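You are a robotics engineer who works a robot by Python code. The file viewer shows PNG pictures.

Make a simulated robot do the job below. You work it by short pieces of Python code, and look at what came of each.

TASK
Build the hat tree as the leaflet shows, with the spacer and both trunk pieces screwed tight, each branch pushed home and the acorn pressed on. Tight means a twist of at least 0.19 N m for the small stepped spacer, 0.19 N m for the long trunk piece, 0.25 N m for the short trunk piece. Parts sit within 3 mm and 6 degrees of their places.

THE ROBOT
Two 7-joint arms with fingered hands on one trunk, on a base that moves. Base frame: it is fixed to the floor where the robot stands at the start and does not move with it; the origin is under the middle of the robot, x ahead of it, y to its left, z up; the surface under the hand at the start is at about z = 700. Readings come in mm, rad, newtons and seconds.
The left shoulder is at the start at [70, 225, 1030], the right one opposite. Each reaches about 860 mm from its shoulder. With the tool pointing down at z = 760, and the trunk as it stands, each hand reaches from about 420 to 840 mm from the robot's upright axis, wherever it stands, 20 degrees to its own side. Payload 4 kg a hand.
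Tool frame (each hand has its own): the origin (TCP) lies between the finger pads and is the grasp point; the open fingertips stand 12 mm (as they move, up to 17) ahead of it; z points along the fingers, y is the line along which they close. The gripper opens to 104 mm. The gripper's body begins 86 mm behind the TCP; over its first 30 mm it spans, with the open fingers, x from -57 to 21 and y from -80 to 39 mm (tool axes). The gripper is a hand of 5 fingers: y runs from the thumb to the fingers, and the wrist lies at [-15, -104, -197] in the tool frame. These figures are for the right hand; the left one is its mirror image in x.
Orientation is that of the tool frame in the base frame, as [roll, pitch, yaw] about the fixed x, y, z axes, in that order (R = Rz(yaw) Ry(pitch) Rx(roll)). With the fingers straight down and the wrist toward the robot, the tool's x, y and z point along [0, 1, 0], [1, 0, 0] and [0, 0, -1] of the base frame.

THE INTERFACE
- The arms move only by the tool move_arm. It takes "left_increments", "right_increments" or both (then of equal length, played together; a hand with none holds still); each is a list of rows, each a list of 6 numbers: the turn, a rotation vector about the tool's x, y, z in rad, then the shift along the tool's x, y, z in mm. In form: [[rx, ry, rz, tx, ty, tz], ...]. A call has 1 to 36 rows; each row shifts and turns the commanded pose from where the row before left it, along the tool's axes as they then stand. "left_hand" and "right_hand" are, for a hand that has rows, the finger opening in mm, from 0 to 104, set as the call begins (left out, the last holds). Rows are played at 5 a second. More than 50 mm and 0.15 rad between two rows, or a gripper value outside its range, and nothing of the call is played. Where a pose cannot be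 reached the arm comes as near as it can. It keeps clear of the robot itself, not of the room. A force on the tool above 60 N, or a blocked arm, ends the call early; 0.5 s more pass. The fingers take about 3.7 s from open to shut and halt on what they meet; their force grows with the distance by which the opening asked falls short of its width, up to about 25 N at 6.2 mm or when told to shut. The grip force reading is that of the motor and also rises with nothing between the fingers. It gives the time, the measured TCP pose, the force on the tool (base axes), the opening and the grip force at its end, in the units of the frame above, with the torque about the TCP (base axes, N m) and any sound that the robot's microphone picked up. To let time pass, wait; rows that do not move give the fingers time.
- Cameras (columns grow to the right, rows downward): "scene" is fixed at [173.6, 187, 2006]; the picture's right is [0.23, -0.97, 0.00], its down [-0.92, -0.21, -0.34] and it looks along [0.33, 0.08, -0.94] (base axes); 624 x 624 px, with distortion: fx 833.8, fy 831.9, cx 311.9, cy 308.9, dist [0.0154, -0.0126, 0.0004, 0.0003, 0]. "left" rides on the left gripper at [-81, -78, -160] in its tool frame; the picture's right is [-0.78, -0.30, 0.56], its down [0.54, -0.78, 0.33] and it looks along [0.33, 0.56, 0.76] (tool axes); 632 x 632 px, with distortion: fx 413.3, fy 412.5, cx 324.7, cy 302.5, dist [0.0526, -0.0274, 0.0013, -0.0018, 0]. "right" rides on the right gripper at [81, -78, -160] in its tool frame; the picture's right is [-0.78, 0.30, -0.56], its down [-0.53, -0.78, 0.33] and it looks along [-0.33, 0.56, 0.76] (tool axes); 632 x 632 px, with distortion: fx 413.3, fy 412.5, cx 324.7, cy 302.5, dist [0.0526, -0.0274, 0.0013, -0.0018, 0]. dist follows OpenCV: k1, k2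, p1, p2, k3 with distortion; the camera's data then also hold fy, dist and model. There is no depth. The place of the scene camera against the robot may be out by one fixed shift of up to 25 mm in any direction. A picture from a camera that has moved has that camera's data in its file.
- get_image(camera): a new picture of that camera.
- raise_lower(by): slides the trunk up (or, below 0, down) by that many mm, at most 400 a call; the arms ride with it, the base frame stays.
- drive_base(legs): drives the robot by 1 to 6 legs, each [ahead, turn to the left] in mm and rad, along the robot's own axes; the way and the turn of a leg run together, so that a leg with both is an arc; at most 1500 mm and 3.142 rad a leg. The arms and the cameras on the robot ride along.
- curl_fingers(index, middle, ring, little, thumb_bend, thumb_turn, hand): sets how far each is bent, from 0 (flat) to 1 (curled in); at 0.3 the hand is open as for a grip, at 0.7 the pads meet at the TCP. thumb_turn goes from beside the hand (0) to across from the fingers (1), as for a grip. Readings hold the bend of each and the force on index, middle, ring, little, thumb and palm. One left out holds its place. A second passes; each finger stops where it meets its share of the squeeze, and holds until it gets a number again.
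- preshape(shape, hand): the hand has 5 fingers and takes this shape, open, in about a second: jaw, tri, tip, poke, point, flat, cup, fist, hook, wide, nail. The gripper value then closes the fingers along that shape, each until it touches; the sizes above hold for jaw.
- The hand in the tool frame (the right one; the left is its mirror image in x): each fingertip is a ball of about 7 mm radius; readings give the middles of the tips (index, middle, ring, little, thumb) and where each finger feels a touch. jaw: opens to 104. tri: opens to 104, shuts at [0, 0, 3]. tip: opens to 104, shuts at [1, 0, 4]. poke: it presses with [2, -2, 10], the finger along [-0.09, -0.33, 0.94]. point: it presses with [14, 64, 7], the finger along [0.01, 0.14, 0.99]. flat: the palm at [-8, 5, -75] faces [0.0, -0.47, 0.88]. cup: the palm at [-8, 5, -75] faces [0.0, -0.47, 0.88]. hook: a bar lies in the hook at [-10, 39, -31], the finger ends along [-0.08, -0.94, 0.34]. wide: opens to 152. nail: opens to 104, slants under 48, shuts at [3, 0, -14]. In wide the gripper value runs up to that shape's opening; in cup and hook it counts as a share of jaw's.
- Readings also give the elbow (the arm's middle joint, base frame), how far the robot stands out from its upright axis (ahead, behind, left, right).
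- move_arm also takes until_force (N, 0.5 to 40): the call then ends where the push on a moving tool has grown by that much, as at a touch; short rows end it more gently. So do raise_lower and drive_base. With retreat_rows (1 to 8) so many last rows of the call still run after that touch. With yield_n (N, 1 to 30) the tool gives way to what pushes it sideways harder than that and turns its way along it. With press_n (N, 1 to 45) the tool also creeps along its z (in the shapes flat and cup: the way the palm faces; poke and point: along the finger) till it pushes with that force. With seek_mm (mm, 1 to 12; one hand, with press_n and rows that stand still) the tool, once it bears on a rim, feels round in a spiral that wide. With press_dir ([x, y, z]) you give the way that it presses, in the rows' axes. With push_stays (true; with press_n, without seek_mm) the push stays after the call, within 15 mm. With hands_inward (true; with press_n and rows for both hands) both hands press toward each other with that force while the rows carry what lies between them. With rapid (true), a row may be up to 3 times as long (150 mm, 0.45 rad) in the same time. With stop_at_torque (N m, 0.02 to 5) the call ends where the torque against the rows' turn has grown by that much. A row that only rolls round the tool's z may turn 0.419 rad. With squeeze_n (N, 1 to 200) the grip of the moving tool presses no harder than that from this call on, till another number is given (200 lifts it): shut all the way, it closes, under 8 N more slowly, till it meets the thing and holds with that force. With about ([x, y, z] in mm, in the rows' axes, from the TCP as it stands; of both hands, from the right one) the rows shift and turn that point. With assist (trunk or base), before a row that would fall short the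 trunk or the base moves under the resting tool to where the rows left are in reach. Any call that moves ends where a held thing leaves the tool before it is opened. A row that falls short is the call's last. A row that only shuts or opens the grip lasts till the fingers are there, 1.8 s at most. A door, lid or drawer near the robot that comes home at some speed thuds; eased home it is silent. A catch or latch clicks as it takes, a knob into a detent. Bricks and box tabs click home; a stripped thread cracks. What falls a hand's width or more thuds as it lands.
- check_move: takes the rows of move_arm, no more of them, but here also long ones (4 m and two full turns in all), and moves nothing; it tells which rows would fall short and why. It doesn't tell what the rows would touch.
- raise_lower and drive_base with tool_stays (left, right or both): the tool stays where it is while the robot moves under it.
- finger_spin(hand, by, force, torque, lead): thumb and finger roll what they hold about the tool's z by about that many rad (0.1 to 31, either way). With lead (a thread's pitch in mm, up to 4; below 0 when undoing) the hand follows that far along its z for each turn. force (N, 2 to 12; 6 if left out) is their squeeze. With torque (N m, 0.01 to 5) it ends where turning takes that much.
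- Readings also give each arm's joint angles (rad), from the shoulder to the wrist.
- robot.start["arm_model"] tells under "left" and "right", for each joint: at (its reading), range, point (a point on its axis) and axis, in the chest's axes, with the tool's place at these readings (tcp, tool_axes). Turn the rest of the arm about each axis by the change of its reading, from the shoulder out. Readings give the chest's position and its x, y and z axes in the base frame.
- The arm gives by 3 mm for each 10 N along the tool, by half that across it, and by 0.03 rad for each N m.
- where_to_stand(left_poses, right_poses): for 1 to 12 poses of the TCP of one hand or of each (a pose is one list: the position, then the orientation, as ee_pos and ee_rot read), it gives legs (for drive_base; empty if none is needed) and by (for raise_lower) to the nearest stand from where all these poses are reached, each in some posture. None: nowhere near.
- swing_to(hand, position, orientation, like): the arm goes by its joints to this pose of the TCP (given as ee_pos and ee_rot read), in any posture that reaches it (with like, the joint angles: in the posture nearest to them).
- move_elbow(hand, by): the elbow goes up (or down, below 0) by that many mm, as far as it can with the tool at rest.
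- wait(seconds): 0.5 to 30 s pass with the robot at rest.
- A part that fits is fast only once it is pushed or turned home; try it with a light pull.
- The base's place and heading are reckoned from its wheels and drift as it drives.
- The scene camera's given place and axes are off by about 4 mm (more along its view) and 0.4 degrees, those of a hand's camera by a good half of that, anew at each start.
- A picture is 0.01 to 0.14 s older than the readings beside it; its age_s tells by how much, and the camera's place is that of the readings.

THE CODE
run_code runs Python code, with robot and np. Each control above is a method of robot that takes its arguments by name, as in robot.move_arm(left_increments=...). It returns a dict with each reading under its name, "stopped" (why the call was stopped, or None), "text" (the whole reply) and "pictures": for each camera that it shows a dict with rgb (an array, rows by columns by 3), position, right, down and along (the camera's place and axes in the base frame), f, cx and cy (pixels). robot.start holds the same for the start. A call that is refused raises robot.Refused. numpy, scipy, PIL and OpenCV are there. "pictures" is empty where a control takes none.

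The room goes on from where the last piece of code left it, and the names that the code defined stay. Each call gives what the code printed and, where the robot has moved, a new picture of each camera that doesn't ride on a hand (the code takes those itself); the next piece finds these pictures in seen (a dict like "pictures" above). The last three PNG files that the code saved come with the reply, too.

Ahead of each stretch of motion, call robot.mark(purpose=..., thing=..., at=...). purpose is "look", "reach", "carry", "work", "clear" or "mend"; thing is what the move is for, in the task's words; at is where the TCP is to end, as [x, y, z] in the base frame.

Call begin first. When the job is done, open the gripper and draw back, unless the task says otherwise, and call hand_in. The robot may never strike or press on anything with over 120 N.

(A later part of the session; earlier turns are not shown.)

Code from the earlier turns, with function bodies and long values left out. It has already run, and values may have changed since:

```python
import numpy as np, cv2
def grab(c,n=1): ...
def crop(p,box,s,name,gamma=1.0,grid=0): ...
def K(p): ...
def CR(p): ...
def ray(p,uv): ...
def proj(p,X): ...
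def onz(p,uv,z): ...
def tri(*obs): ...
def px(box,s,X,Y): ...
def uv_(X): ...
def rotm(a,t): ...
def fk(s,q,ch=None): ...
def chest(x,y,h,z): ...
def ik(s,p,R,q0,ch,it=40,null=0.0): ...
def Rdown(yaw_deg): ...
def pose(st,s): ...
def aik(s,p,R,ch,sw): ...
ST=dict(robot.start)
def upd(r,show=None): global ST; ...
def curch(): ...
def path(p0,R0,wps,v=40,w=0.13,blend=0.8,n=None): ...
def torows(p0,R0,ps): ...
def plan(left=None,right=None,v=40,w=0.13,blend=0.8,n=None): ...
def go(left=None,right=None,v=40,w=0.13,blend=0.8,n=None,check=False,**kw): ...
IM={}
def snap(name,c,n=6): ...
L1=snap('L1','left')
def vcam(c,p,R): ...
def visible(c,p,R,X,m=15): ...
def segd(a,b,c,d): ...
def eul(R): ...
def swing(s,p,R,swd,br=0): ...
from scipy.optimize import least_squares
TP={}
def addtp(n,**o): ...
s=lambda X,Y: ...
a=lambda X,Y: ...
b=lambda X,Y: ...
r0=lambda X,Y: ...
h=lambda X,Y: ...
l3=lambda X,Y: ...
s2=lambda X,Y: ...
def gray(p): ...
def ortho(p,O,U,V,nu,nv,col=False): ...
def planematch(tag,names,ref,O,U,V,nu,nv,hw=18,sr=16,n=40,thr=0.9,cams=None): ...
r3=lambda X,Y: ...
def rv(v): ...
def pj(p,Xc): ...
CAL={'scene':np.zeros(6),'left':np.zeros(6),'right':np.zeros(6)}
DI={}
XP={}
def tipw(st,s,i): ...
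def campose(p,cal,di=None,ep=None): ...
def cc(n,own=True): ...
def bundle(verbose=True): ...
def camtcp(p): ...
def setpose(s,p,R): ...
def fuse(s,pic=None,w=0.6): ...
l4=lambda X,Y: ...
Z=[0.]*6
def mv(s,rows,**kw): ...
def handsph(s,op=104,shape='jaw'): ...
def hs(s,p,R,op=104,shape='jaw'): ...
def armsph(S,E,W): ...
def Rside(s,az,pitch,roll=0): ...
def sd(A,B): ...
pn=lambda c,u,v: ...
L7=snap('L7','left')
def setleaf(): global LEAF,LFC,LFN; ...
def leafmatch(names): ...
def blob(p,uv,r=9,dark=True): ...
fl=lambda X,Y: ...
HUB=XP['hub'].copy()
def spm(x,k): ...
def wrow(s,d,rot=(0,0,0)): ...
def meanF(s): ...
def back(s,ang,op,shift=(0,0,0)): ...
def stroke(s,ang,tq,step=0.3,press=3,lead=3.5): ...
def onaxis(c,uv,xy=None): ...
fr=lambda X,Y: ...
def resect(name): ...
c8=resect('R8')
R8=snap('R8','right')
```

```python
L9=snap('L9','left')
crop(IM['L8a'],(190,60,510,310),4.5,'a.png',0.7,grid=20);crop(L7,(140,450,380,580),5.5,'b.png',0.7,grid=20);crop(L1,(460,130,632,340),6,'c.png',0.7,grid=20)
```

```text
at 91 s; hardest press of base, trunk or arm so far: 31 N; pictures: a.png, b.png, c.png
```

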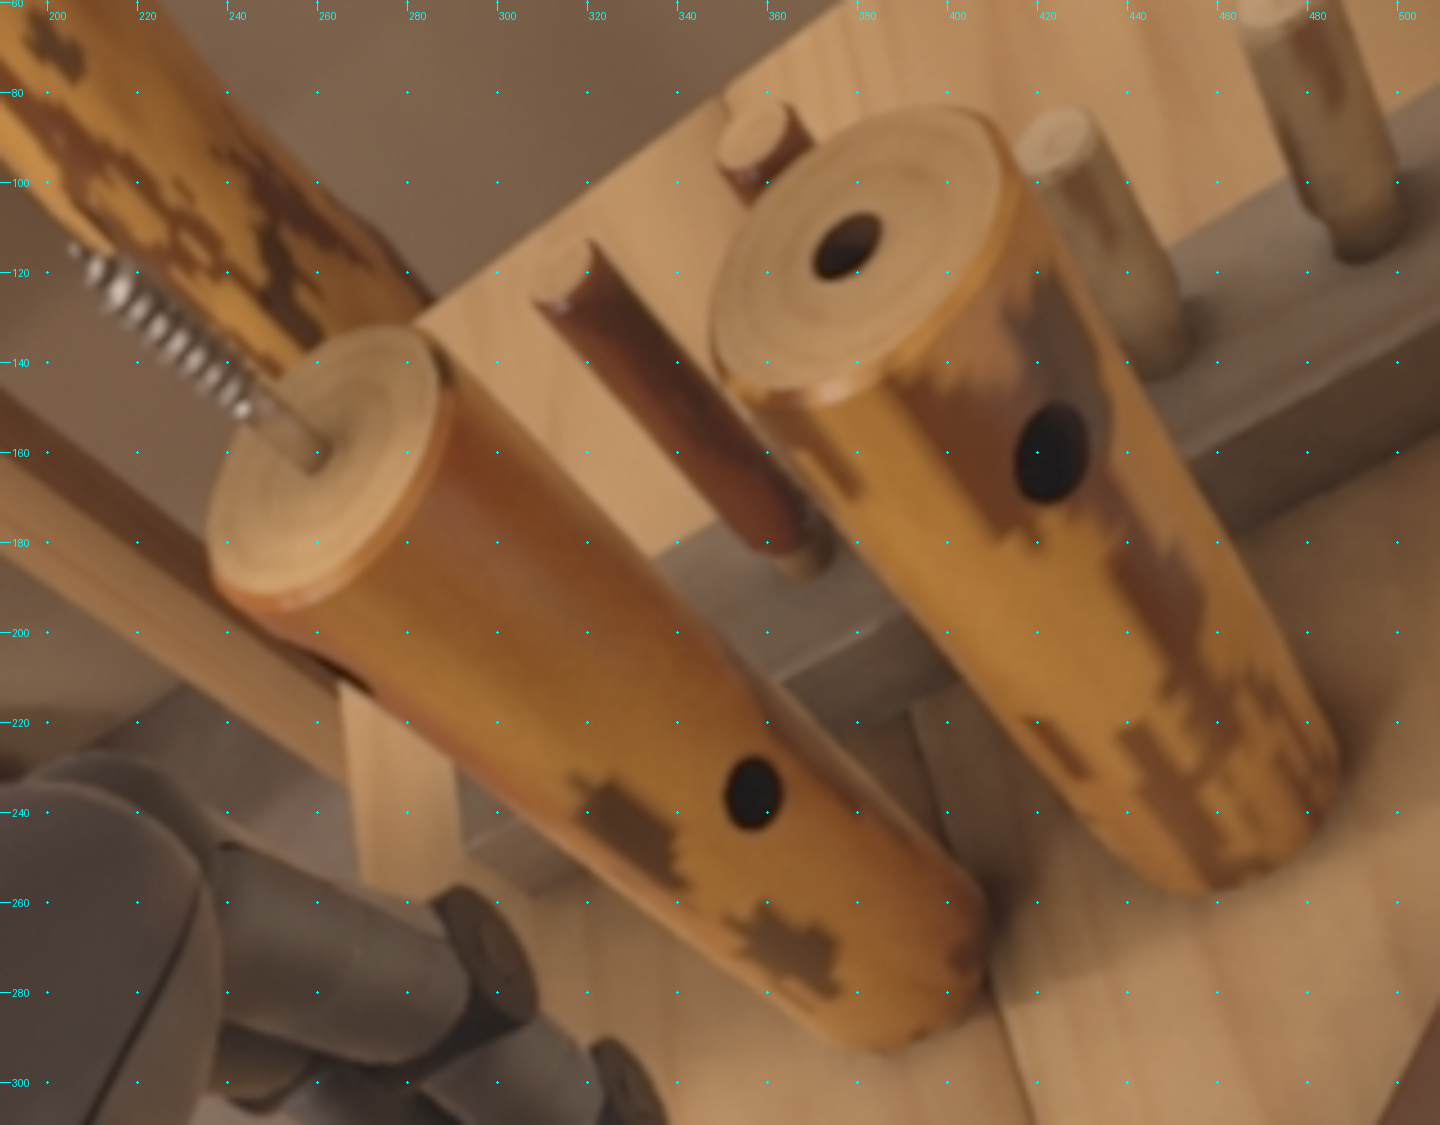

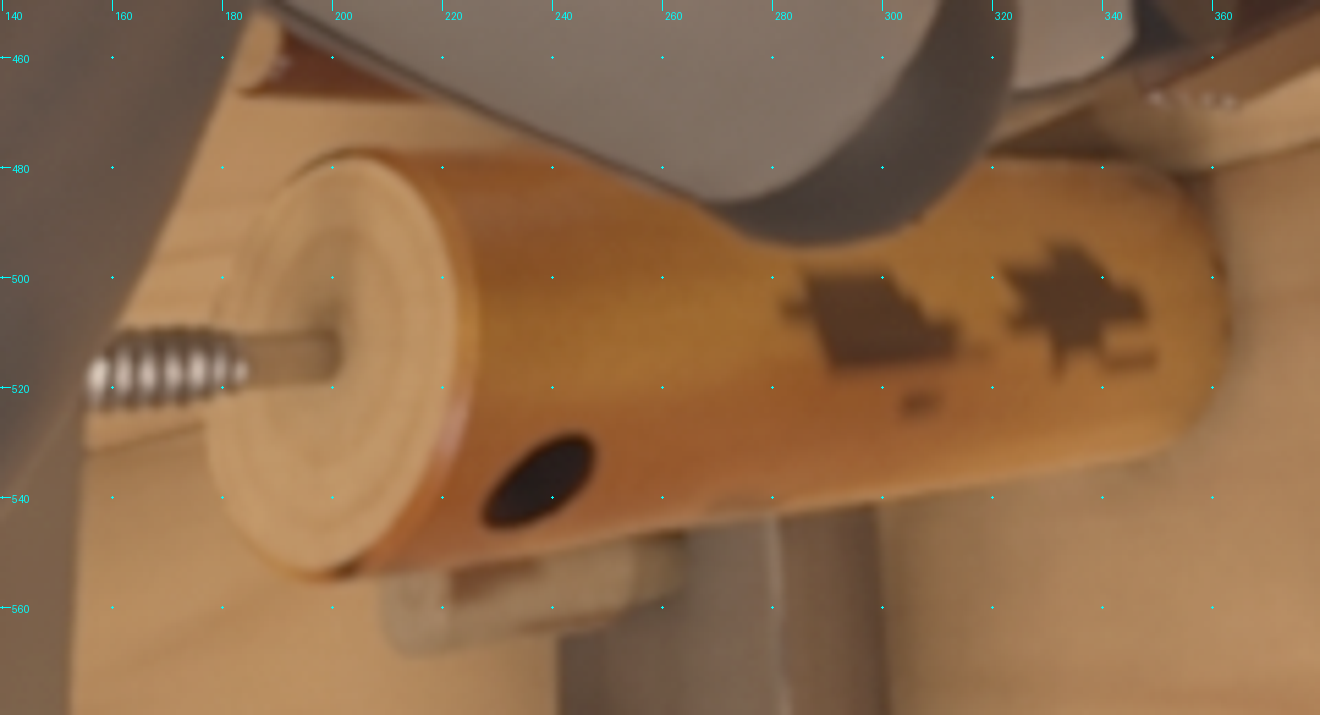

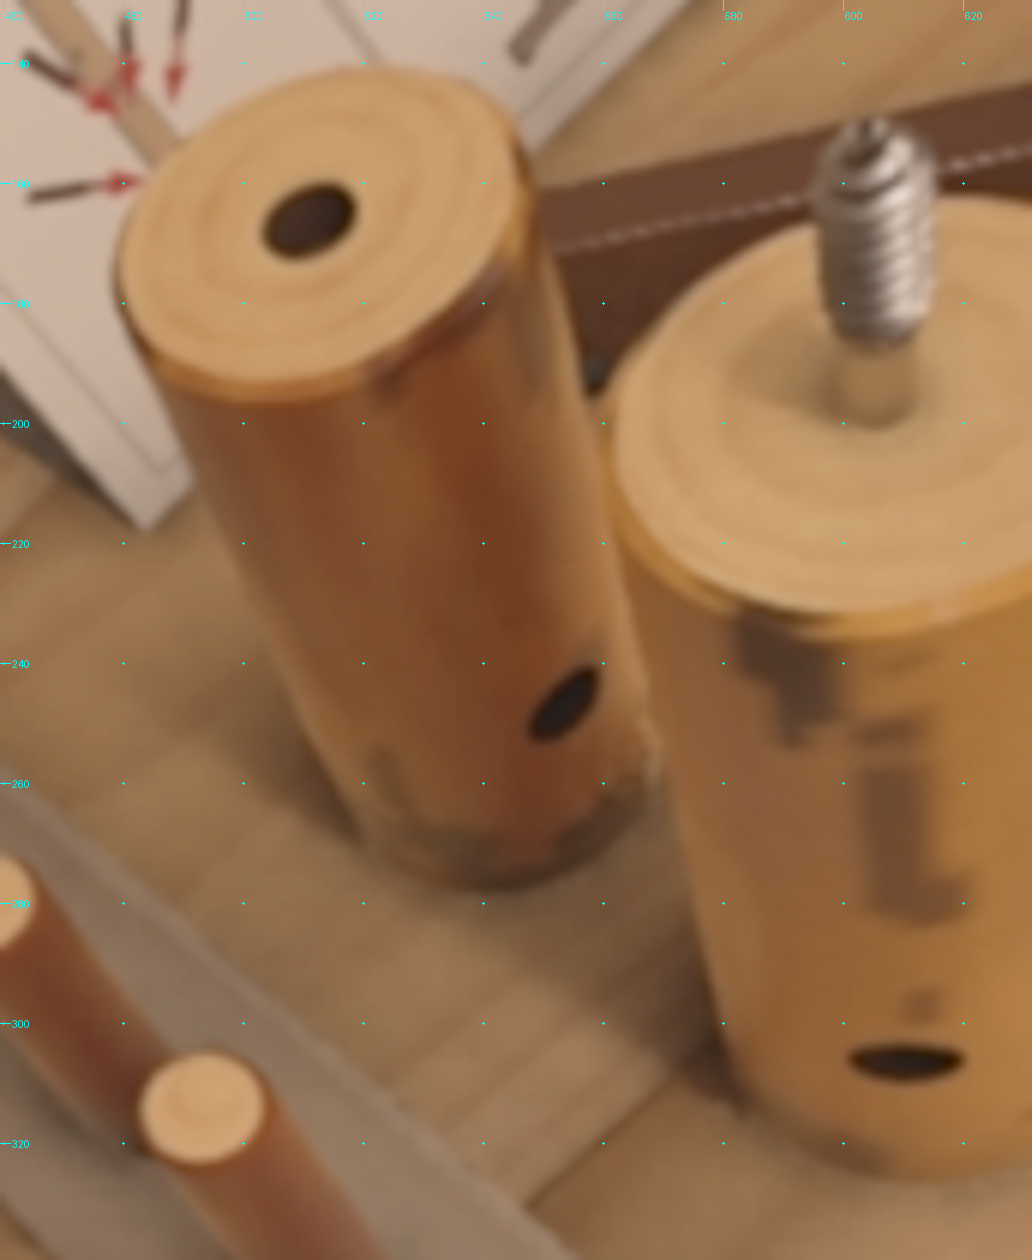

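```python
f8=lambda X,Y:px((190,60),4.5,X,Y);f7=lambda X,Y:px((140,450),5.5,X,Y);f1=lambda X,Y:px((460,130),6,X,Y)
for k in TP: TP[k].pop('R8',None)
DI.pop('R8',None)
addtp('short',L8a=f8(847,246),L1=f1(310,220));addtp('ltop',L8a=f8(318,460),L7=f7(325,357),L1=f1(875,393),S0=s(1043,958));addtp('ltip',L8a=f8(72,248),L1=f1(868,130))
addtp('b5',L8a=f8(560,272));addtp('b4',L8a=f8(753,137));addtp('b3',L8a=f8(1051,138))
addtp('LH1',L0=b(490,980),L1=f1(906,1062),S0=s(987,1173));addtp('LH4',L7=f7(538,481),S0=s(1112,1044));addtp('SH1',L1=f1(564,704))
leafmatch(['L8a']);bundle()
for k in XP:
    if not k.startswith('lf'): print(k,XP[k].round(1))
def oncyl(c,uv,xy,r):
    o,d=ray(c,uv);oo=o[:2]-xy[:2];A=d[:2]@d[:2];B=oo@d[:2];t=(-B-np.sqrt(max(0,B*B-A*(oo@oo-r*r))))/A;X=o+t*d
    return X,np.degrees(np.arctan2(X[1]-xy[1],X[0]-xy[0]))
def axdist(c,uv,xy): X=onaxis(c,uv,xy[:2]);return np.linalg.norm(X[:2]-xy[:2]).round(1),X[2].round(1)
LT=XP['ltop'].copy();STP=XP['short'].copy();c8=cc('L8a')
print('radii long',[axdist(c8,f8(*u),LT) for u in((470,372),(650,558),(960,875),(270,635),(520,822),(830,1035))],[axdist(cc('L7'),f7(*u),LT) for u in((420,150),(400,575),(1050,155),(1050,472))])
print('radii short',[axdist(c8,f8(*u),STP) for u in((1030,170),(1200,470),(1330,715),(745,410),(940,650),(1140,870))])
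for nm,c_,u,xy in (('LH1',cc('L1'),f1(906,1062),LT),('LH4',cc('L7'),f7(538,481),LT),('LH2',c8,f8(753,793),LT),('SH1',cc('L1'),f1(564,704),STP),('SH2',c8,f8(1051,453),STP)): print(nm,oncyl(c_,u,xy,25))
for yaw in (-70,-45,-20,20,50):
    Q,E,W,M,_=aik('left',LT-[0,0,12],Rdown(yaw),curch(),np.radians([40,60,80,100]));print(yaw,M[:,0],E.round().tolist())
```

```text
lf {'L8a': 2}
scene [-8.7 -2.3 16.1  2.3 -0.  -5. ] +- [2.  2.1 1.6 1.6 1.4 1.2]
left [-1.7 -0.7 -3.2 -0.4 -2.7 -4. ] +- [0.4 0.4 0.6 1.1 1.1 1.1]
right [ 1.4  0.9  3.5 -2.3 -0.8  1.7] +- [0.8 0.8 0.6 1.6 1.3 1.2]
EP {0: array([-2.917,  0.414, -2.455])}
L0 39 rms 0.29 max leafTL 1.2 [-0.1  0.1  0.6  0.  -1.  -0.6]
L1 30 rms 0.37 max lf_145_157 1.2 [-0.1 -0.2 -0.3  0.5  0.5  0.2]
L2 27 rms 0.35 max leafTL 1.6 [ 0.6 -0.4 -0.4 -0.4 -1.8  0.3]
L3 10 rms 0.28 max spmNR 0.4 [-0.2 -0.1 -0.2 -0.7  0.3  0.5]
L4 6 rms 0.25 max spFR 0.4 [ 0.2  0.2  0.3  0.3 -0.  -0.2]
L7 38 rms 0.19 max ltop 0.7 [-0.7  0.3 -0.1 -0.2  1.8  0.6]
L8a 8 rms 0.26 max ltop 0.5 [ 0.1 -0.1  0.1 -0.1 -0.3 -0.3]
R0 54 rms 0.07 max hub 0.2 [ 0.1  0.2 -0.1  1.   0.3  0.2]
R2 5 rms 0.70 max spFR 1.3 [ 0.   0.1  0.1  0.5 -0.  -0.4]
R7 35 rms 0.07 max hub 0.2 [ 0.  -0.1 -0.1 -0.7 -0.2  0.2]
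S0 74 rms 0.26 max LH4 0.8 [0.]
hub [642.8 123.5 795.4]
short [624.4 307.1 880.9]
sptip [792.1 493.3 875. ]
spFL [802.1 516.8 848.3]
spFR [816.2 485.1 848.1]
spNL [769.4 503.1 848.5]
spNR [783.1 471.4 849.7]
spmNL [756.8 508.8 804.2]
spmNR [778.1 459.  803.8]
colFL [667.  617.3 721.4]
b1 [701.3 433.1 842. ]
b2 [657.8 417.8 802.2]
b3 [614.7 401.9 802. ]
b4 [571.8 385.3 841.5]
b5 [528.4 369.3 841.6]
b6 [485.8 353.1 800.3]
b7 [441.9 337.  842.3]
leafTL [846.  399.1 966.7]
ltop [547.9 273.7 906.2]
ltip [546.4 274.2 954.4]
LH1 [524.6 285.1 764.1]
LH4 [536.3 251.4 883.7]
radii long [(np.float64(26.1), np.float64(895.7)), (np.float64(25.7), np.float64(842.5)), (np.float64(25.0), np.float64(706.3)), (np.float64(26.9), np.float64(894.9)), (np.float64(27.2), np.float64(826.0)), (np.float64(24.1), np.float64(702.4))] [(np.float64(25.1), np.float64(894.1)), (np.float64(26.7), np.float64(892.6)), (np.float64(27.1), np.float64(729.9)), (np.float64(26.7), np.float64(735.0))]
radii short [(np.float64(26.9), np.float64(872.4)), (np.float64(27.7), np.float64(796.5)), (np.float64(26.9), np.float64(707.2)), (np.float64(26.0), np.float64(871.9)), (np.float64(26.5), np.float64(798.9)), (np.float64(23.8), np.float64(696.2))]
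LH1 (array([525.492, 284.71 , 761.098]), np.float64(153.7574502836245))
LH4 (array([536.509, 251.409, 883.986]), np.float64(-117.14559953399271))
LH2 (array([570.479, 262.891, 804.23 ]), np.float64(-25.504706612338953))
SH1 (array([600.867, 298.591, 763.164]), np.float64(-159.9786482753442))
SH2 (array([643.555, 291.137, 844.232]), np.float64(-39.83092045878345))
-70 [0.478 0.478 0.318 0.478] [[231.0, 436.0, 1016.0], [236.0, 488.0, 1090.0], [261.0, 516.0, 1173.0], [302.0, 517.0, 1254.0]]
-45 [0.326 0.326 0.126 0.326] [[193.0, 428.0, 1012.0], [201.0, 484.0, 1089.0], [230.0, 516.0, 1174.0], [278.0, 520.0, 1256.0]]
-20 [0.188 0.188 0.123 0.188] [[171.0, 419.0, 1008.0], [187.0, 480.0, 1084.0], [223.0, 515.0, 1169.0], [277.0, 521.0, 1252.0]]
20 [0.075 0.075 0.075 0.015] [[196.0, 410.0, 994.0], [229.0, 474.0, 1066.0], [278.0, 508.0, 1148.0], [337.0, 508.0, 1231.0]]
50 [0.059 0.1   0.122 0.122] [[254.0, 397.0, 980.0], [296.0, 457.0, 1049.0], [347.0, 486.0, 1130.0], [401.0, 480.0, 1215.0]]
at 91 s; hardest press of base, trunk or arm so far: 31 N; pictures: none, as the robot has not moved
```

```python
HUB=XP['hub'].copy()
p,R=fuse('left',L9)
robot.mark(purpose='clear',thing='small stepped spacer',at=[643,124,985])
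mv('left',[Z],left_hand=50)
gp=LT+[0,0,-13];Rg=Rdown(-45)
robot.mark(purpose='reach',thing='long trunk piece',at=list(gp))
p,R=fuse('left')
go(left=[(np.r_[p[:2],995],R),(np.r_[gp[:2],1000],Rg),(gp,Rg)],left_hand=76,blend=0.6)
L10=snap('L10','left');p,R=fuse('left',L10);print(R.T@(LT-p),ST['left_fingertips']);crop(L10,(200,260,560,540),3.5,'a.png',0.7,grid=20)
```

```text
left p [643.4 124.2 897.7] rot [-3.137, 0.001, 0.511] F [0.3, 0.5, -0.3] T [0.02, 0.03, 0.03] open 50.2 ff [0.0, 0.1, 0.0, 0.2, 0.0, 0.1] 
   q [1.312, 1.19, -1.723, 1.95, 1.381, -0.607, -0.084] elb [435.8, 460.3, 1203.0]
   t 92.8 chest [126.6, -13.6, 1238.4] stopped None ['left_mean force: [-0.24, -0.46, 0.25]', 'right_mean force: [-0.12, -0.26, -0.33]', "left joints allow a turn about the tool's z of: [2.967, -2.793]", 'hardest press of base, trunk or arm so far: 31 N', 'stops so far: 1']
left p [550.8 275.3 892.7] rot [3.141, 0.005, 0.781] F [0.0, 0.0, -0.9] T [-0.02, -0.01, 0.04] open 77.5 ff [0.1, 0.0, 0.1, 0.1, 0.0, 0.0] 
   q [1.293, 1.744, -1.873, 2.176, 1.381, -0.436, -0.175] elb [270.7, 526.1, 1244.4]
   t 95.8 chest [126.4, -13.6, 1238.1] stopped None ["left joints allow a turn about the tool's z of: [0.0, 0.0]", 'hardest press of base, trunk or arm so far: 31 N', 'stops so far: 1']
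   err left [ 2.885  1.644 -0.462] [-0.004  0.003 -0.004]
[ -3.207  -0.852 -14.038] [[-7.7, 44.9, 3.6], [8.3, 44.7, 3.6], [24.5, -6.5, -56.1], [36.2, -7.4, -62.0], [0.4, -45.5, 2.2]]
at 96 s; hardest press of base, trunk or arm so far: 31 N; pictures: scene, a.png
```

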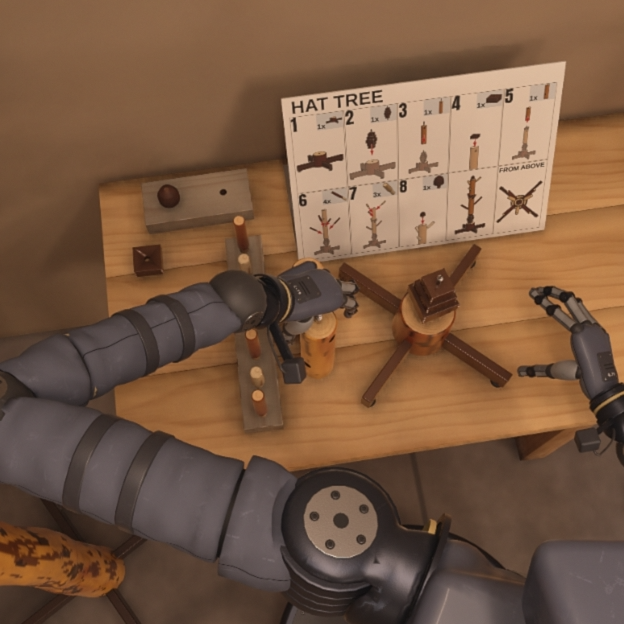

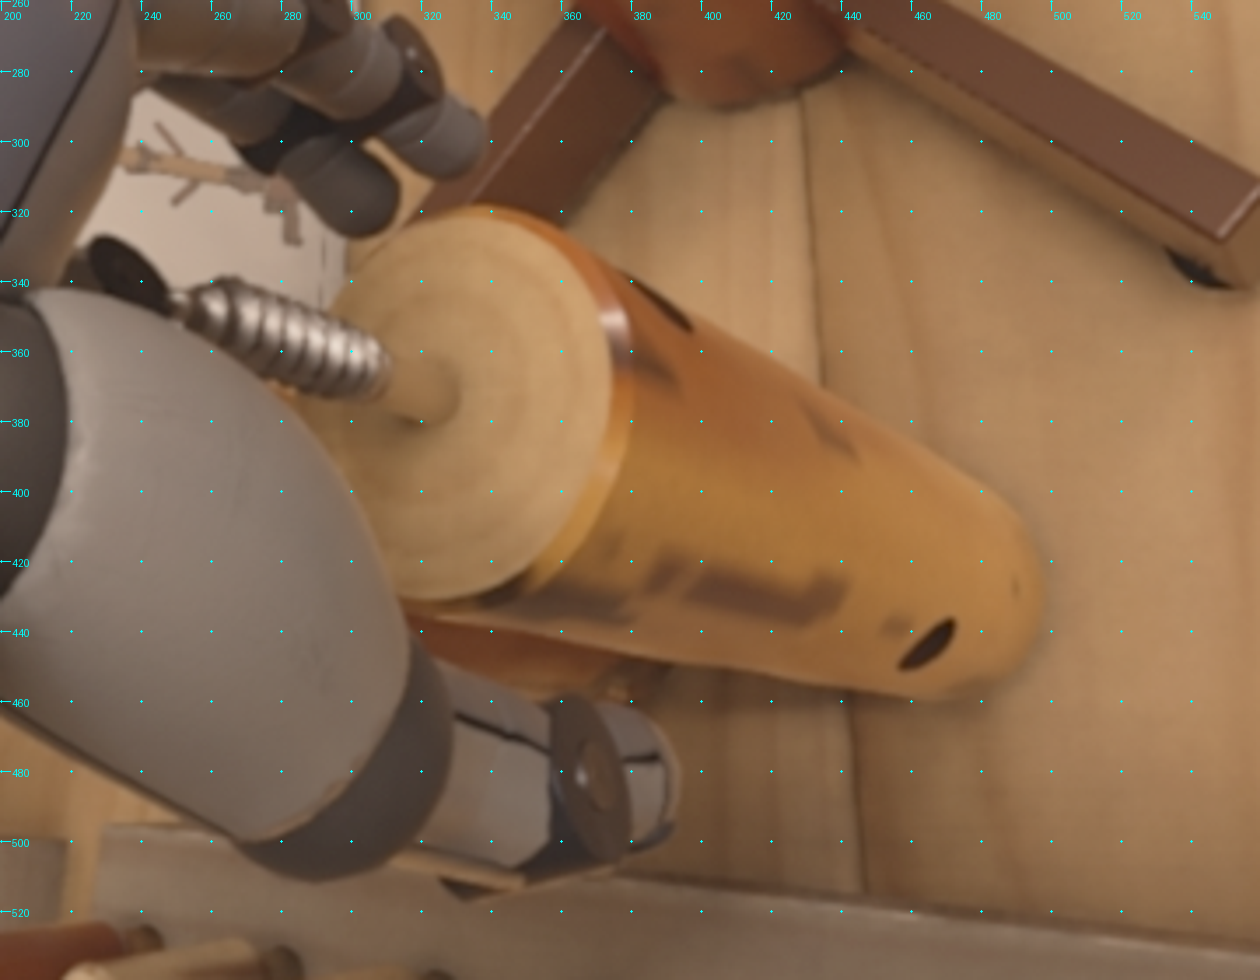

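```python
c10=cc('L10');f10=lambda X,Y:px((200,260),3.5,X,Y);pc,Rc=camtcp(L10)
X=onz(c10,f10(422,385),LT[2]);o=Rc.T@(X-pc);print(X,o,proj(c10,[XP['LH1'],XP['ltip'],LT]),f10(928,645),f10(165,301),f10(422,385))
mv('left',[[0,0,0,o[0]-0.2,o[1]+0.5,0],Z,Z,Z,Z,Z,Z],left_hand=0)
L11=snap('L11','left')
robot.mark(purpose='carry',thing='long trunk piece',at=[643,124,1105])
upd(robot.raise_lower(by=150),'both')
L12=snap('L12','left');p,R=fuse('left',L12);crop(L11,(200,260,560,540),3.5,'a.png',0.7,grid=20);crop(L12,(200,260,560,540),3.5,'b.png',0.7,grid=20)
R12=snap('R12','right');crop(R12,(0,0,632,632),2,'c.png',0.7,grid=50)
```

```text
[550.935 273.455 906.162] [ -1.155   1.414 -14.441] [[465.755 443.824]
 [251.194 345.706]
 [325.066 371.794]] (464.64285714285717, 443.7857142857143) (246.64285714285714, 345.5) (320.07142857142856, 369.5)
left p [551.1 273.1 892.4] rot [3.141, 0.005, 0.781] F [0.2, 0.1, -1.2] T [0.01, -0.02, -0.04] open 41.3 ff [10.9, 11.3, 0.1, 0.0, 22.3, 0.1] 
   q [1.292, 1.738, -1.873, 2.18, 1.361, -0.436, -0.152] elb [270.1, 519.2, 1239.9]
   t 97.7 chest [126.6, -13.4, 1238.1] stopped None ['left_mean force: [-0.01, -0.12, -0.06]', 'left_touch: [[-6.8, 22.9, 3.9], [6.3, 21.9, 4.2], -, -, [0.0, -28.0, 3.3]]', 'right_mean force: [0.18, 0.16, -0.05]', "left joints allow a turn about the tool's z of: [0.0, 0.0]", 'hardest press of base, trunk or arm so far: 31 N', 'stops so far: 1']
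left p [ 551.7  272.7 1041.5] rot [3.141, 0.005, 0.781] F [-0.2, 0.1, -1.9] T [-0.02, 0.02, -0.01] open 36.8 ff [14.9, 14.4, 0.0, 0.1, 25.1, 0.1] 
   q [1.337, 1.74, -1.911, 2.182, 1.358, -0.445, -0.152] elb [269.7, 520.1, 1393.0]
right p [625.8 -25.1 987. ] rot [2.413, -0.6, 2.133] F [0.3, 0.4, -0.2] T [0.0, -0.06, 0.05] open 103.9 ff [0.0, 0.0, 0.1, 0.1, 0.0, 0.1] 
   q [0.22, 0.297, -0.819, 1.58, 1.096, -0.148, -0.136] elb [216.8, -344.1, 1080.5]
   t 100.1 chest [127.8, -11.5, 1387.0] stopped None ['left_touch: [[-8.4, 23.2, 4.0], [6.4, 20.9, 3.5], -, -, [0.7, -27.9, 3.7]]', 'hardest press of base, trunk or arm so far: 31 N', 'stops so far: 1']
at 100 s; hardest press of base, trunk or arm so far: 31 N; pictures: scene, a.png, b.png, c.png
```

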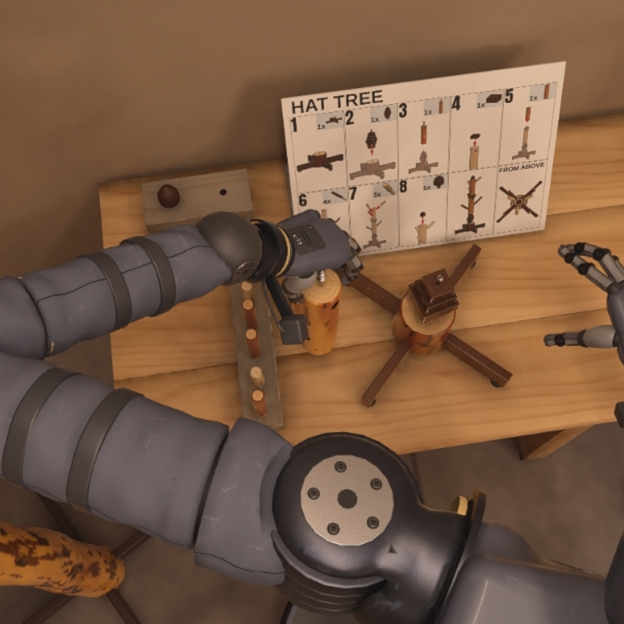

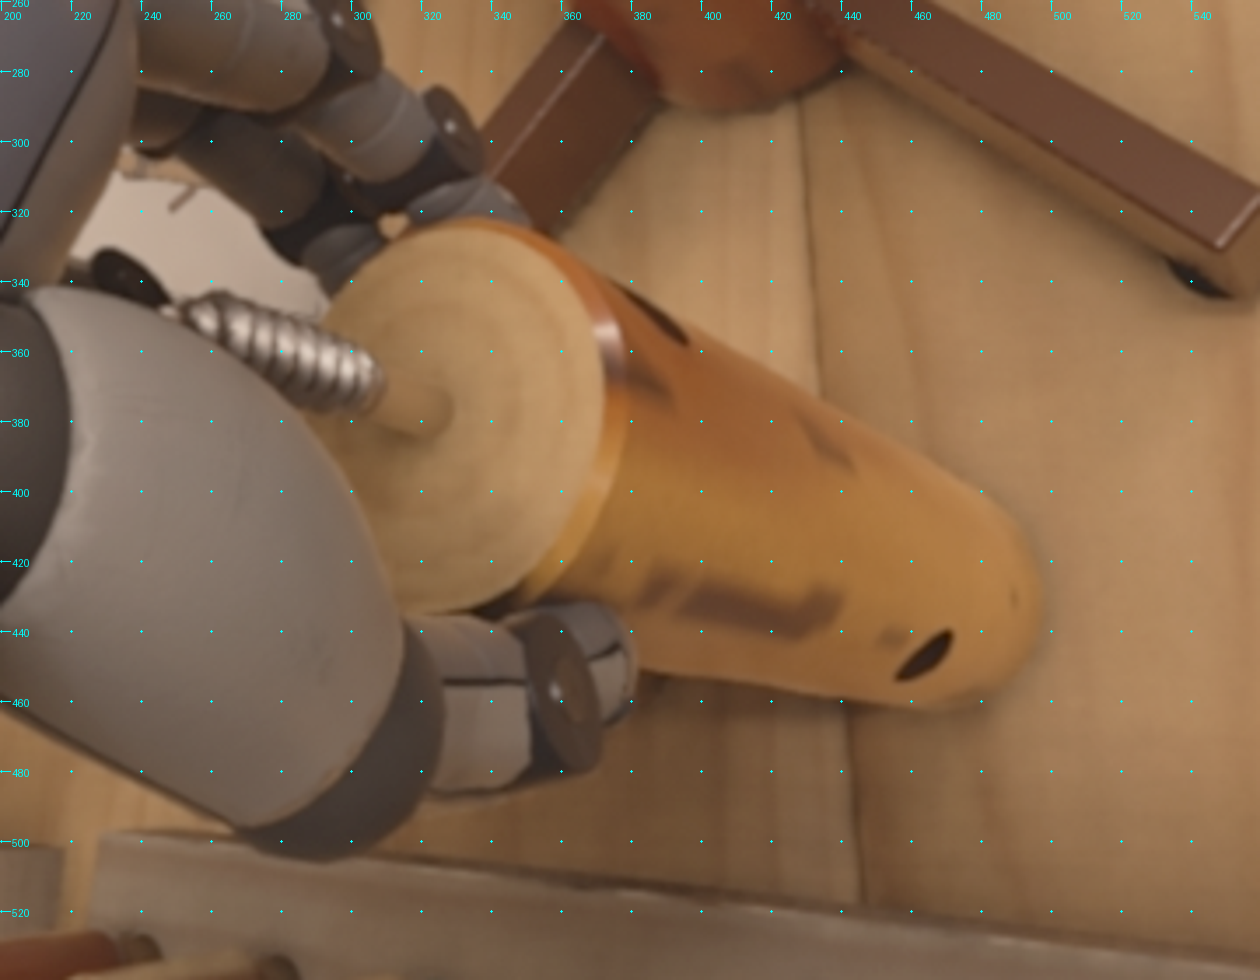

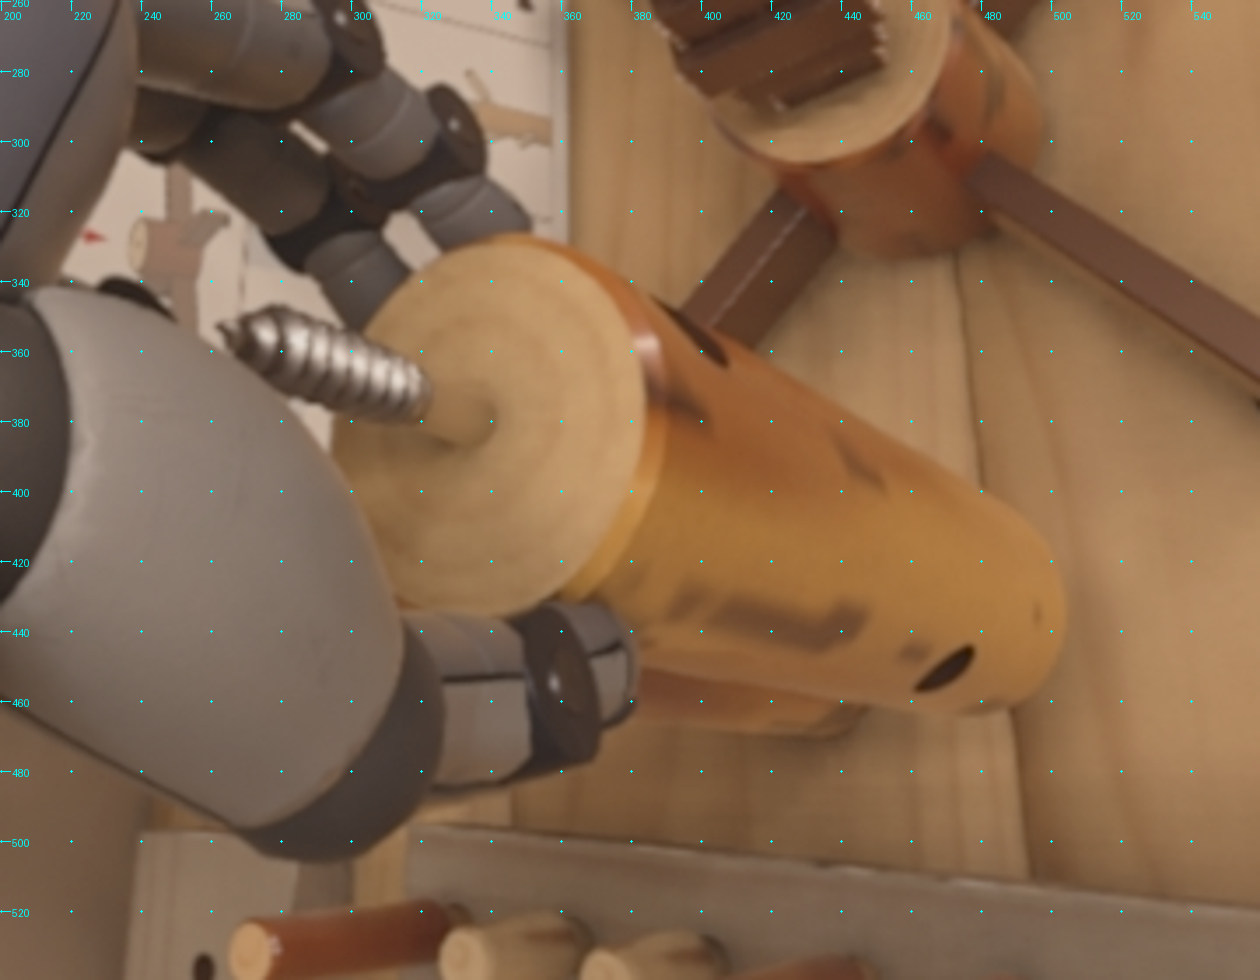

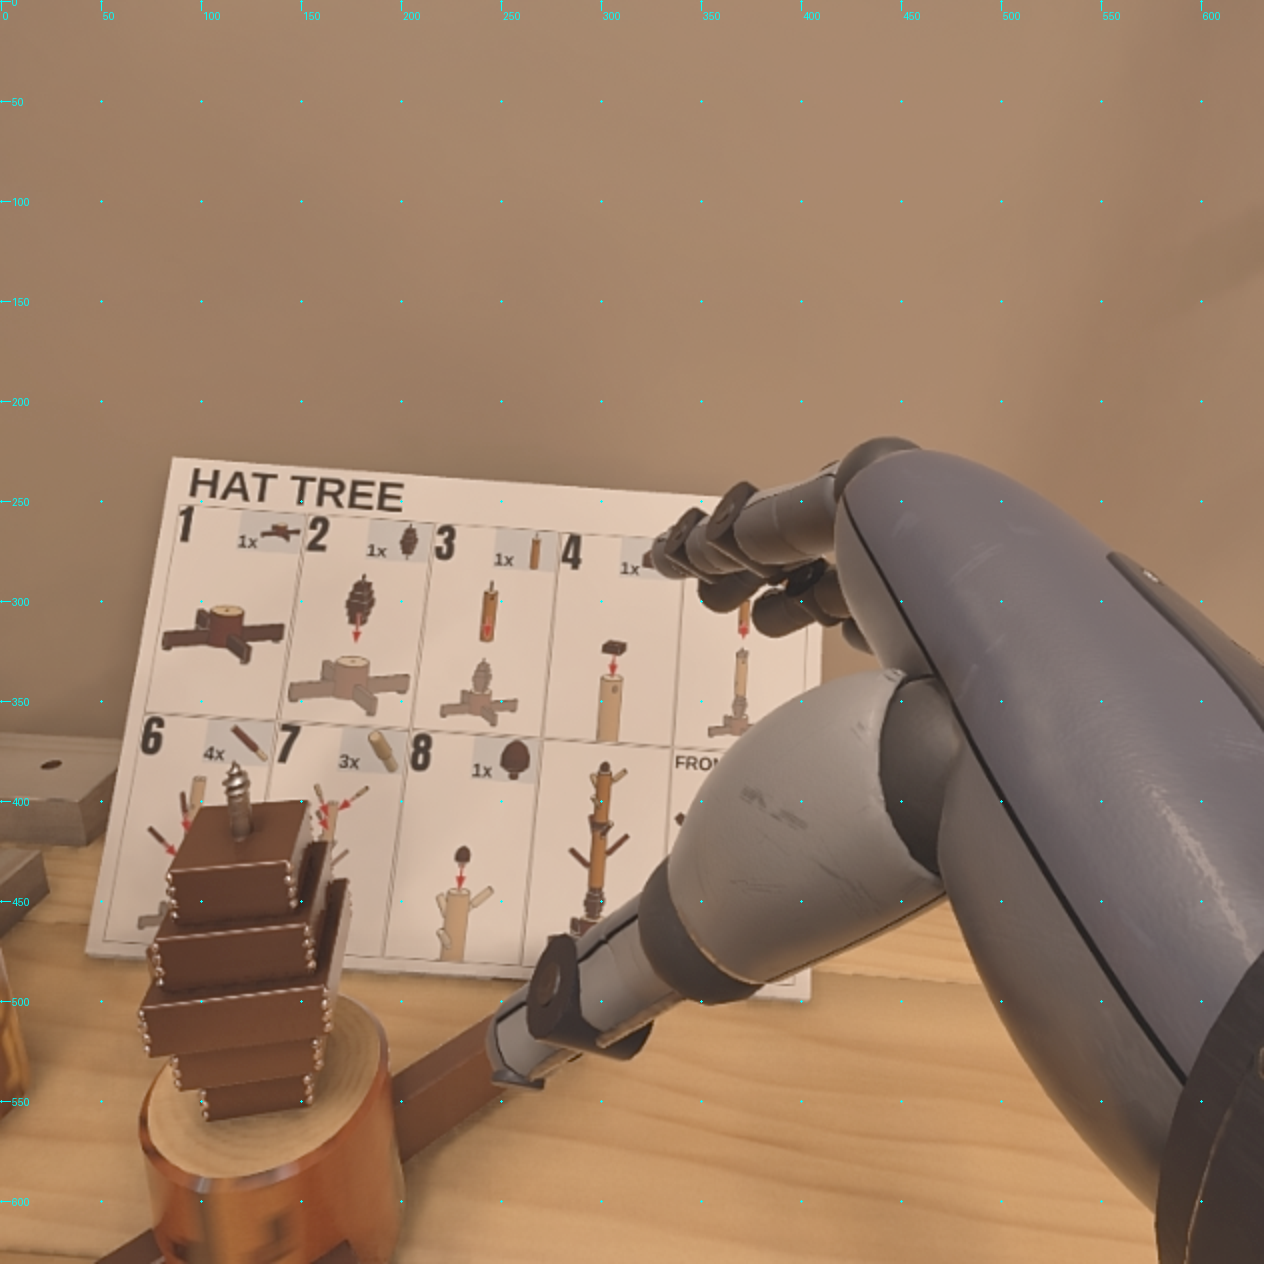

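```python
def track(pa,pb,uv,hw=7,sr=22,guess=None):
    A,B=gray(pa),gray(pb);T=cv2.getRectSubPix(A,(2*hw+1,2*hw+1),tuple(map(float,uv)));g=uv if guess is None else guess
    Wn=cv2.getRectSubPix(B,(2*(hw+sr)+1,)*2,tuple(map(float,g)));C=cv2.matchTemplate(Wn,T,cv2.TM_CCOEFF_NORMED);j,i=np.unravel_index(C[1:-1,1:-1].argmax(),(2*sr-1,)*2);i+=1;j+=1
    dx=.5*(C[j,i-1]-C[j,i+1])/(C[j,i-1]-2*C[j,i]+C[j,i+1]);dy=.5*(C[j-1,i]-C[j+1,i])/(C[j-1,i]-2*C[j,i]+C[j+1,i])
    return np.array(g)+[i-sr+dx,j-sr+dy],C[j,i]
def toolcam(s):
    q=vcam(s,np.zeros(3),np.eye(3));q['cam']=s;o,C=campose(q,CAL);q.update(position=o,right=C[:,0],down=C[:,1],along=C[:,2]);return q
tc=toolcam('left')
top=onz(tc,f10(416,400),-14.8);print(top)
F=[f10(924,655),f10(891,636),f10(828,603),f10(692,590),f10(1014,598),f10(828,445),f10(655,390),f10(800,625)]
X=[oncyl(tc,u,top,26.3)[0] for u in F];F+=[f10(416,400),f10(355,380),f10(215,318)];X+=[top,onaxis(tc,F[-2],top[:2]),onaxis(tc,F[-1],top[:2])];X=np.array(X)
U=[track(L11,L12,u,guess=np.array(u)+[9,3],sr=9) for u in F];print([(np.round(u-f,1),round(float(c_),2)) for (u,c_),f in zip(U,F)])
U=np.array([u for u,_ in U])-(np.array(F)-proj(tc,X))
sol=least_squares(lambda d:(proj(tc,X@rv(d[3:]).T+d[:3])-U).ravel(),np.zeros(6),loss='soft_l1',f_scale=0.3);print(sol.x,np.abs(sol.fun).max(),np.sqrt(np.diag(np.linalg.inv(sol.jac.T@sol.jac)))*0.2)
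print(ST['left_fingertips'],L11['st']['left_fingertips'],ST['left_bend'],L11['st']['left_bend'])
S12=snap('S12','scene');crop(S12,(260,200,400,370),7,'a.png',0.7,grid=20)
```

```text
[  0.139  -0.147 -14.8  ]
[(array([5.8, 3.8]), 0.97), (array([6.1, 3.9]), 0.98), (array([7.3, 4.1]), 0.99), (array([8.4, 3.6]), 0.99), (array([16. ,  7.8]), 0.78), (array([9.2, 5. ]), 0.94), (array([11.3,  7.7]), 0.97), (array([6.8, 3.8]), 0.97), (array([13.1,  3.6]), 0.97), (array([14.1,  3.5]), 0.98), (array([16.8,  3.9]), 0.93)]
[-1.117 -0.311  9.046  0.011 -0.007  0.057] 9.062901935508933 [0.218 0.223 0.5   0.002 0.002 0.005]
[[-10.2, 26.5, 3.7], [9.9, 24.6, 4.3], [25.1, -5.2, -65.9], [37.1, -4.6, -70.6], [0.5, -32.2, 3.3]] [[-9.5, 26.8, 3.8], [9.0, 26.3, 3.6], [24.8, -7.1, -58.9], [36.3, -8.3, -65.2], [0.5, -32.2, 3.3]] [0.55, 0.57, 1.0, 1.0, 0.55, 1.0] [0.55, 0.56, 0.97, 0.98, 0.55, 1.0]
at 100 s; hardest press of base, trunk or arm so far: 31 N; pictures: a.png
```

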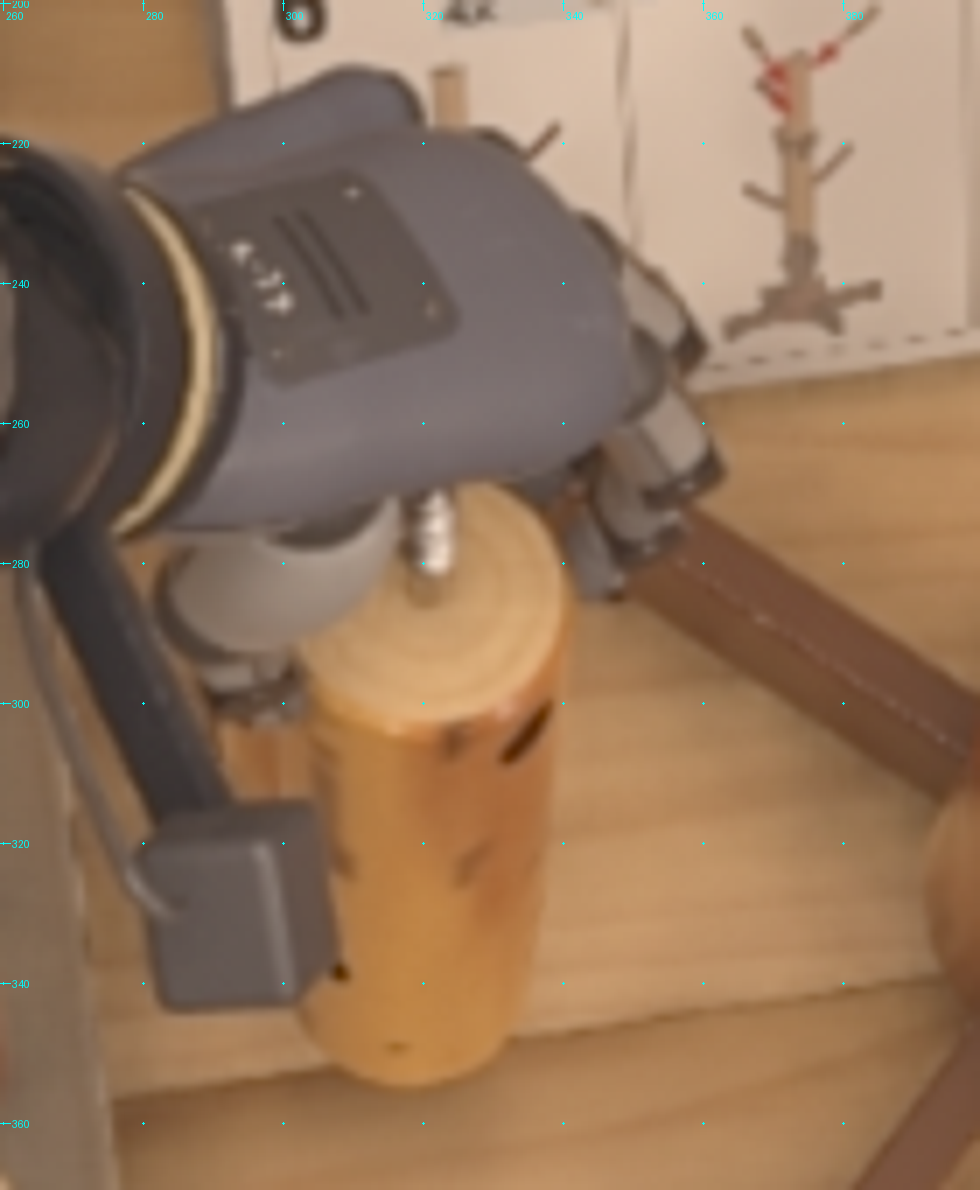

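```python
upd(robot.wait(seconds=0.5),'left')
L13=snap('L13','left')
F2=[u for i,u in enumerate(U) if i!=4]
print([(np.round(track(L12,L13,u,sr=8)[0]-u,2)) for u in F2])
```

```text
left p [ 551.6  272.8 1042. ] rot [3.141, 0.005, 0.781] F [0.6, -0.6, -2.6] T [0.04, -0.04, 0.0] open 36.8 ff [14.8, 14.3, 0.0, 0.0, 25.1, 0.0] 
   q [1.337, 1.742, -1.911, 2.182, 1.361, -0.445, -0.155] elb [269.7, 520.1, 1393.0]
   t 100.6 chest [127.6, -11.6, 1387.0] stopped None ['left_mean force: [-0.48, -0.16, -2.24]', 'left_touch: [[-6.7, 22.8, 4.5], [6.9, 21.0, 3.7], -, -, [0.5, -27.4, 2.9]]', 'right_mean force: [0.22, 0.46, 0.17]', 'hardest press of base, trunk or arm so far: 31 N', 'stops so far: 1']
[array([-0.3 , -0.14]), array([-0.29, -0.07]), array([-0.22, -0.09]), array([-0.11,  0.06]), array([-0.35,  0.36]), array([0.15, 0.01]), array([-0.09,  0.16]), array([ 0.09, -0.22]), array([ 0.23, -0.13]), array([ 0.39, -0.15])]
at 101 s; hardest press of base, trunk or arm so far: 31 N; pictures: scene
```

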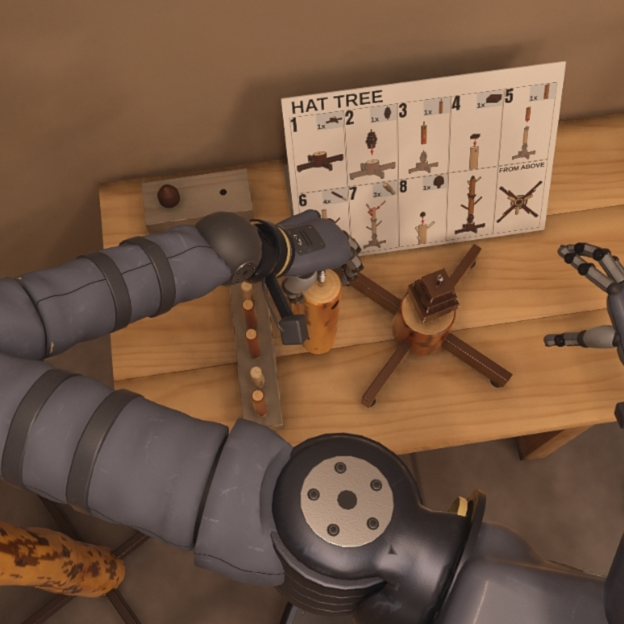

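```python
p,R=fuse('left',L13)
go(left=[([585,215,1150],Rdown(-12)),([643,124,1160],Rdown(32))],v=22,w=0.1,check=True)
go(left=[([588,212,1150],Rdown(-12))],v=22,w=0.1)
L14=snap('L14','left');D=[(np.round(track(L12,L14,u,sr=12)[0]-u,2)) for u in F2];print(D)
if np.abs(np.median(np.array(D)[-4:,0]))<1.5:
    fuse('left',L14);go(left=[([643,124,1155],Rdown(32))],v=22,w=0.1)
    L15=snap('L15','left');print([(np.round(track(L12,L15,u,sr=12)[0]-u,2)) for u in F2]);crop(L15,(200,260,560,540),3.5,'a.png',0.7,grid=20)
    R15=snap('R15','right');crop(R15,(0,0,260,480),3,'c.png',0.7,grid=20)
```

```text
15 rows: every row is in reach
left fingertips at the last pose, as now bent (base frame): [[670.0, 131.0, 1158.0], [659.0, 146.0, 1158.0], [625.0, 143.0, 1228.0], [618.0, 153.0, 1232.0], [615.0, 108.0, 1158.0]]
left p [ 588.1  213.3 1153.9] rot [3.138, -0.003, 1.363] F [0.0, -0.7, -3.5] T [0.02, 0.02, 0.02] open 36.9 ff [14.8, 14.6, 0.0, 0.0, 24.8, 0.0] 
   q [1.541, 1.573, -1.698, 2.449, 0.894, -1.093, 1.045] elb [325.9, 512.9, 1382.8]
   t 102.6 chest [126.7, -11.9, 1386.6] stopped None ['left_touch: [[-6.1, 22.5, 3.4], [8.1, 20.9, 4.2], -, -, [0.7, -27.8, 3.6]]', "left joints allow a turn about the tool's z of: [4.014, -1.745]", 'hardest press of base, trunk or arm so far: 31 N', 'stops so far: 1']
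   err left [0.1 1.3 3.9] [ 0.002 -0.004  0.002]
[array([-1.63,  1.19]), array([-1.54,  1.1 ]), array([-1.09, -0.2 ]), array([-0.16, -0.13]), array([-2.01, -1.01]), array([ 0.36, -0.98]), array([-0.77,  0.21]), array([-0.31,  1.07]), array([-0.26,  1.3 ]), array([0.29, 0.35])]
left p [ 641.1  123.3 1152.3] rot [3.14, -0.004, 2.13] F [0.1, 0.0, -1.8] T [0.01, 0.02, 0.01] open 36.2 ff [12.4, 12.5, 0.0, 0.0, 24.1, 0.0] 
   q [1.562, 0.888, -1.693, 2.199, 0.923, -1.785, 2.046] elb [507.7, 383.7, 1382.4]
   t 105.1 chest [126.7, -12.0, 1386.1] stopped None ['left_touch: [[-8.2, 22.1, 3.9], [6.1, 21.1, 3.8], -, -, [1.6, -27.5, 2.6]]', "left joints allow a turn about the tool's z of: [4.712, -1.047]", 'hardest press of base, trunk or arm so far: 31 N', 'stops so far: 1']
   err left [-1.9 -0.7 -2.7] [0.004 0.001 0.001]
[array([-1.75,  4.25]), array([-1.78,  4.26]), array([-2.24,  3.63]), array([-1.89,  3.63]), array([-0.12,  3.44]), array([1.49, 3.51]), array([-1.05,  3.33]), array([  7.68, -14.71]), array([4.84, 5.72]), array([1.07, 2.69])]
at 105 s; hardest press of base, trunk or arm so far: 31 N; pictures: scene, a.png, c.png
```

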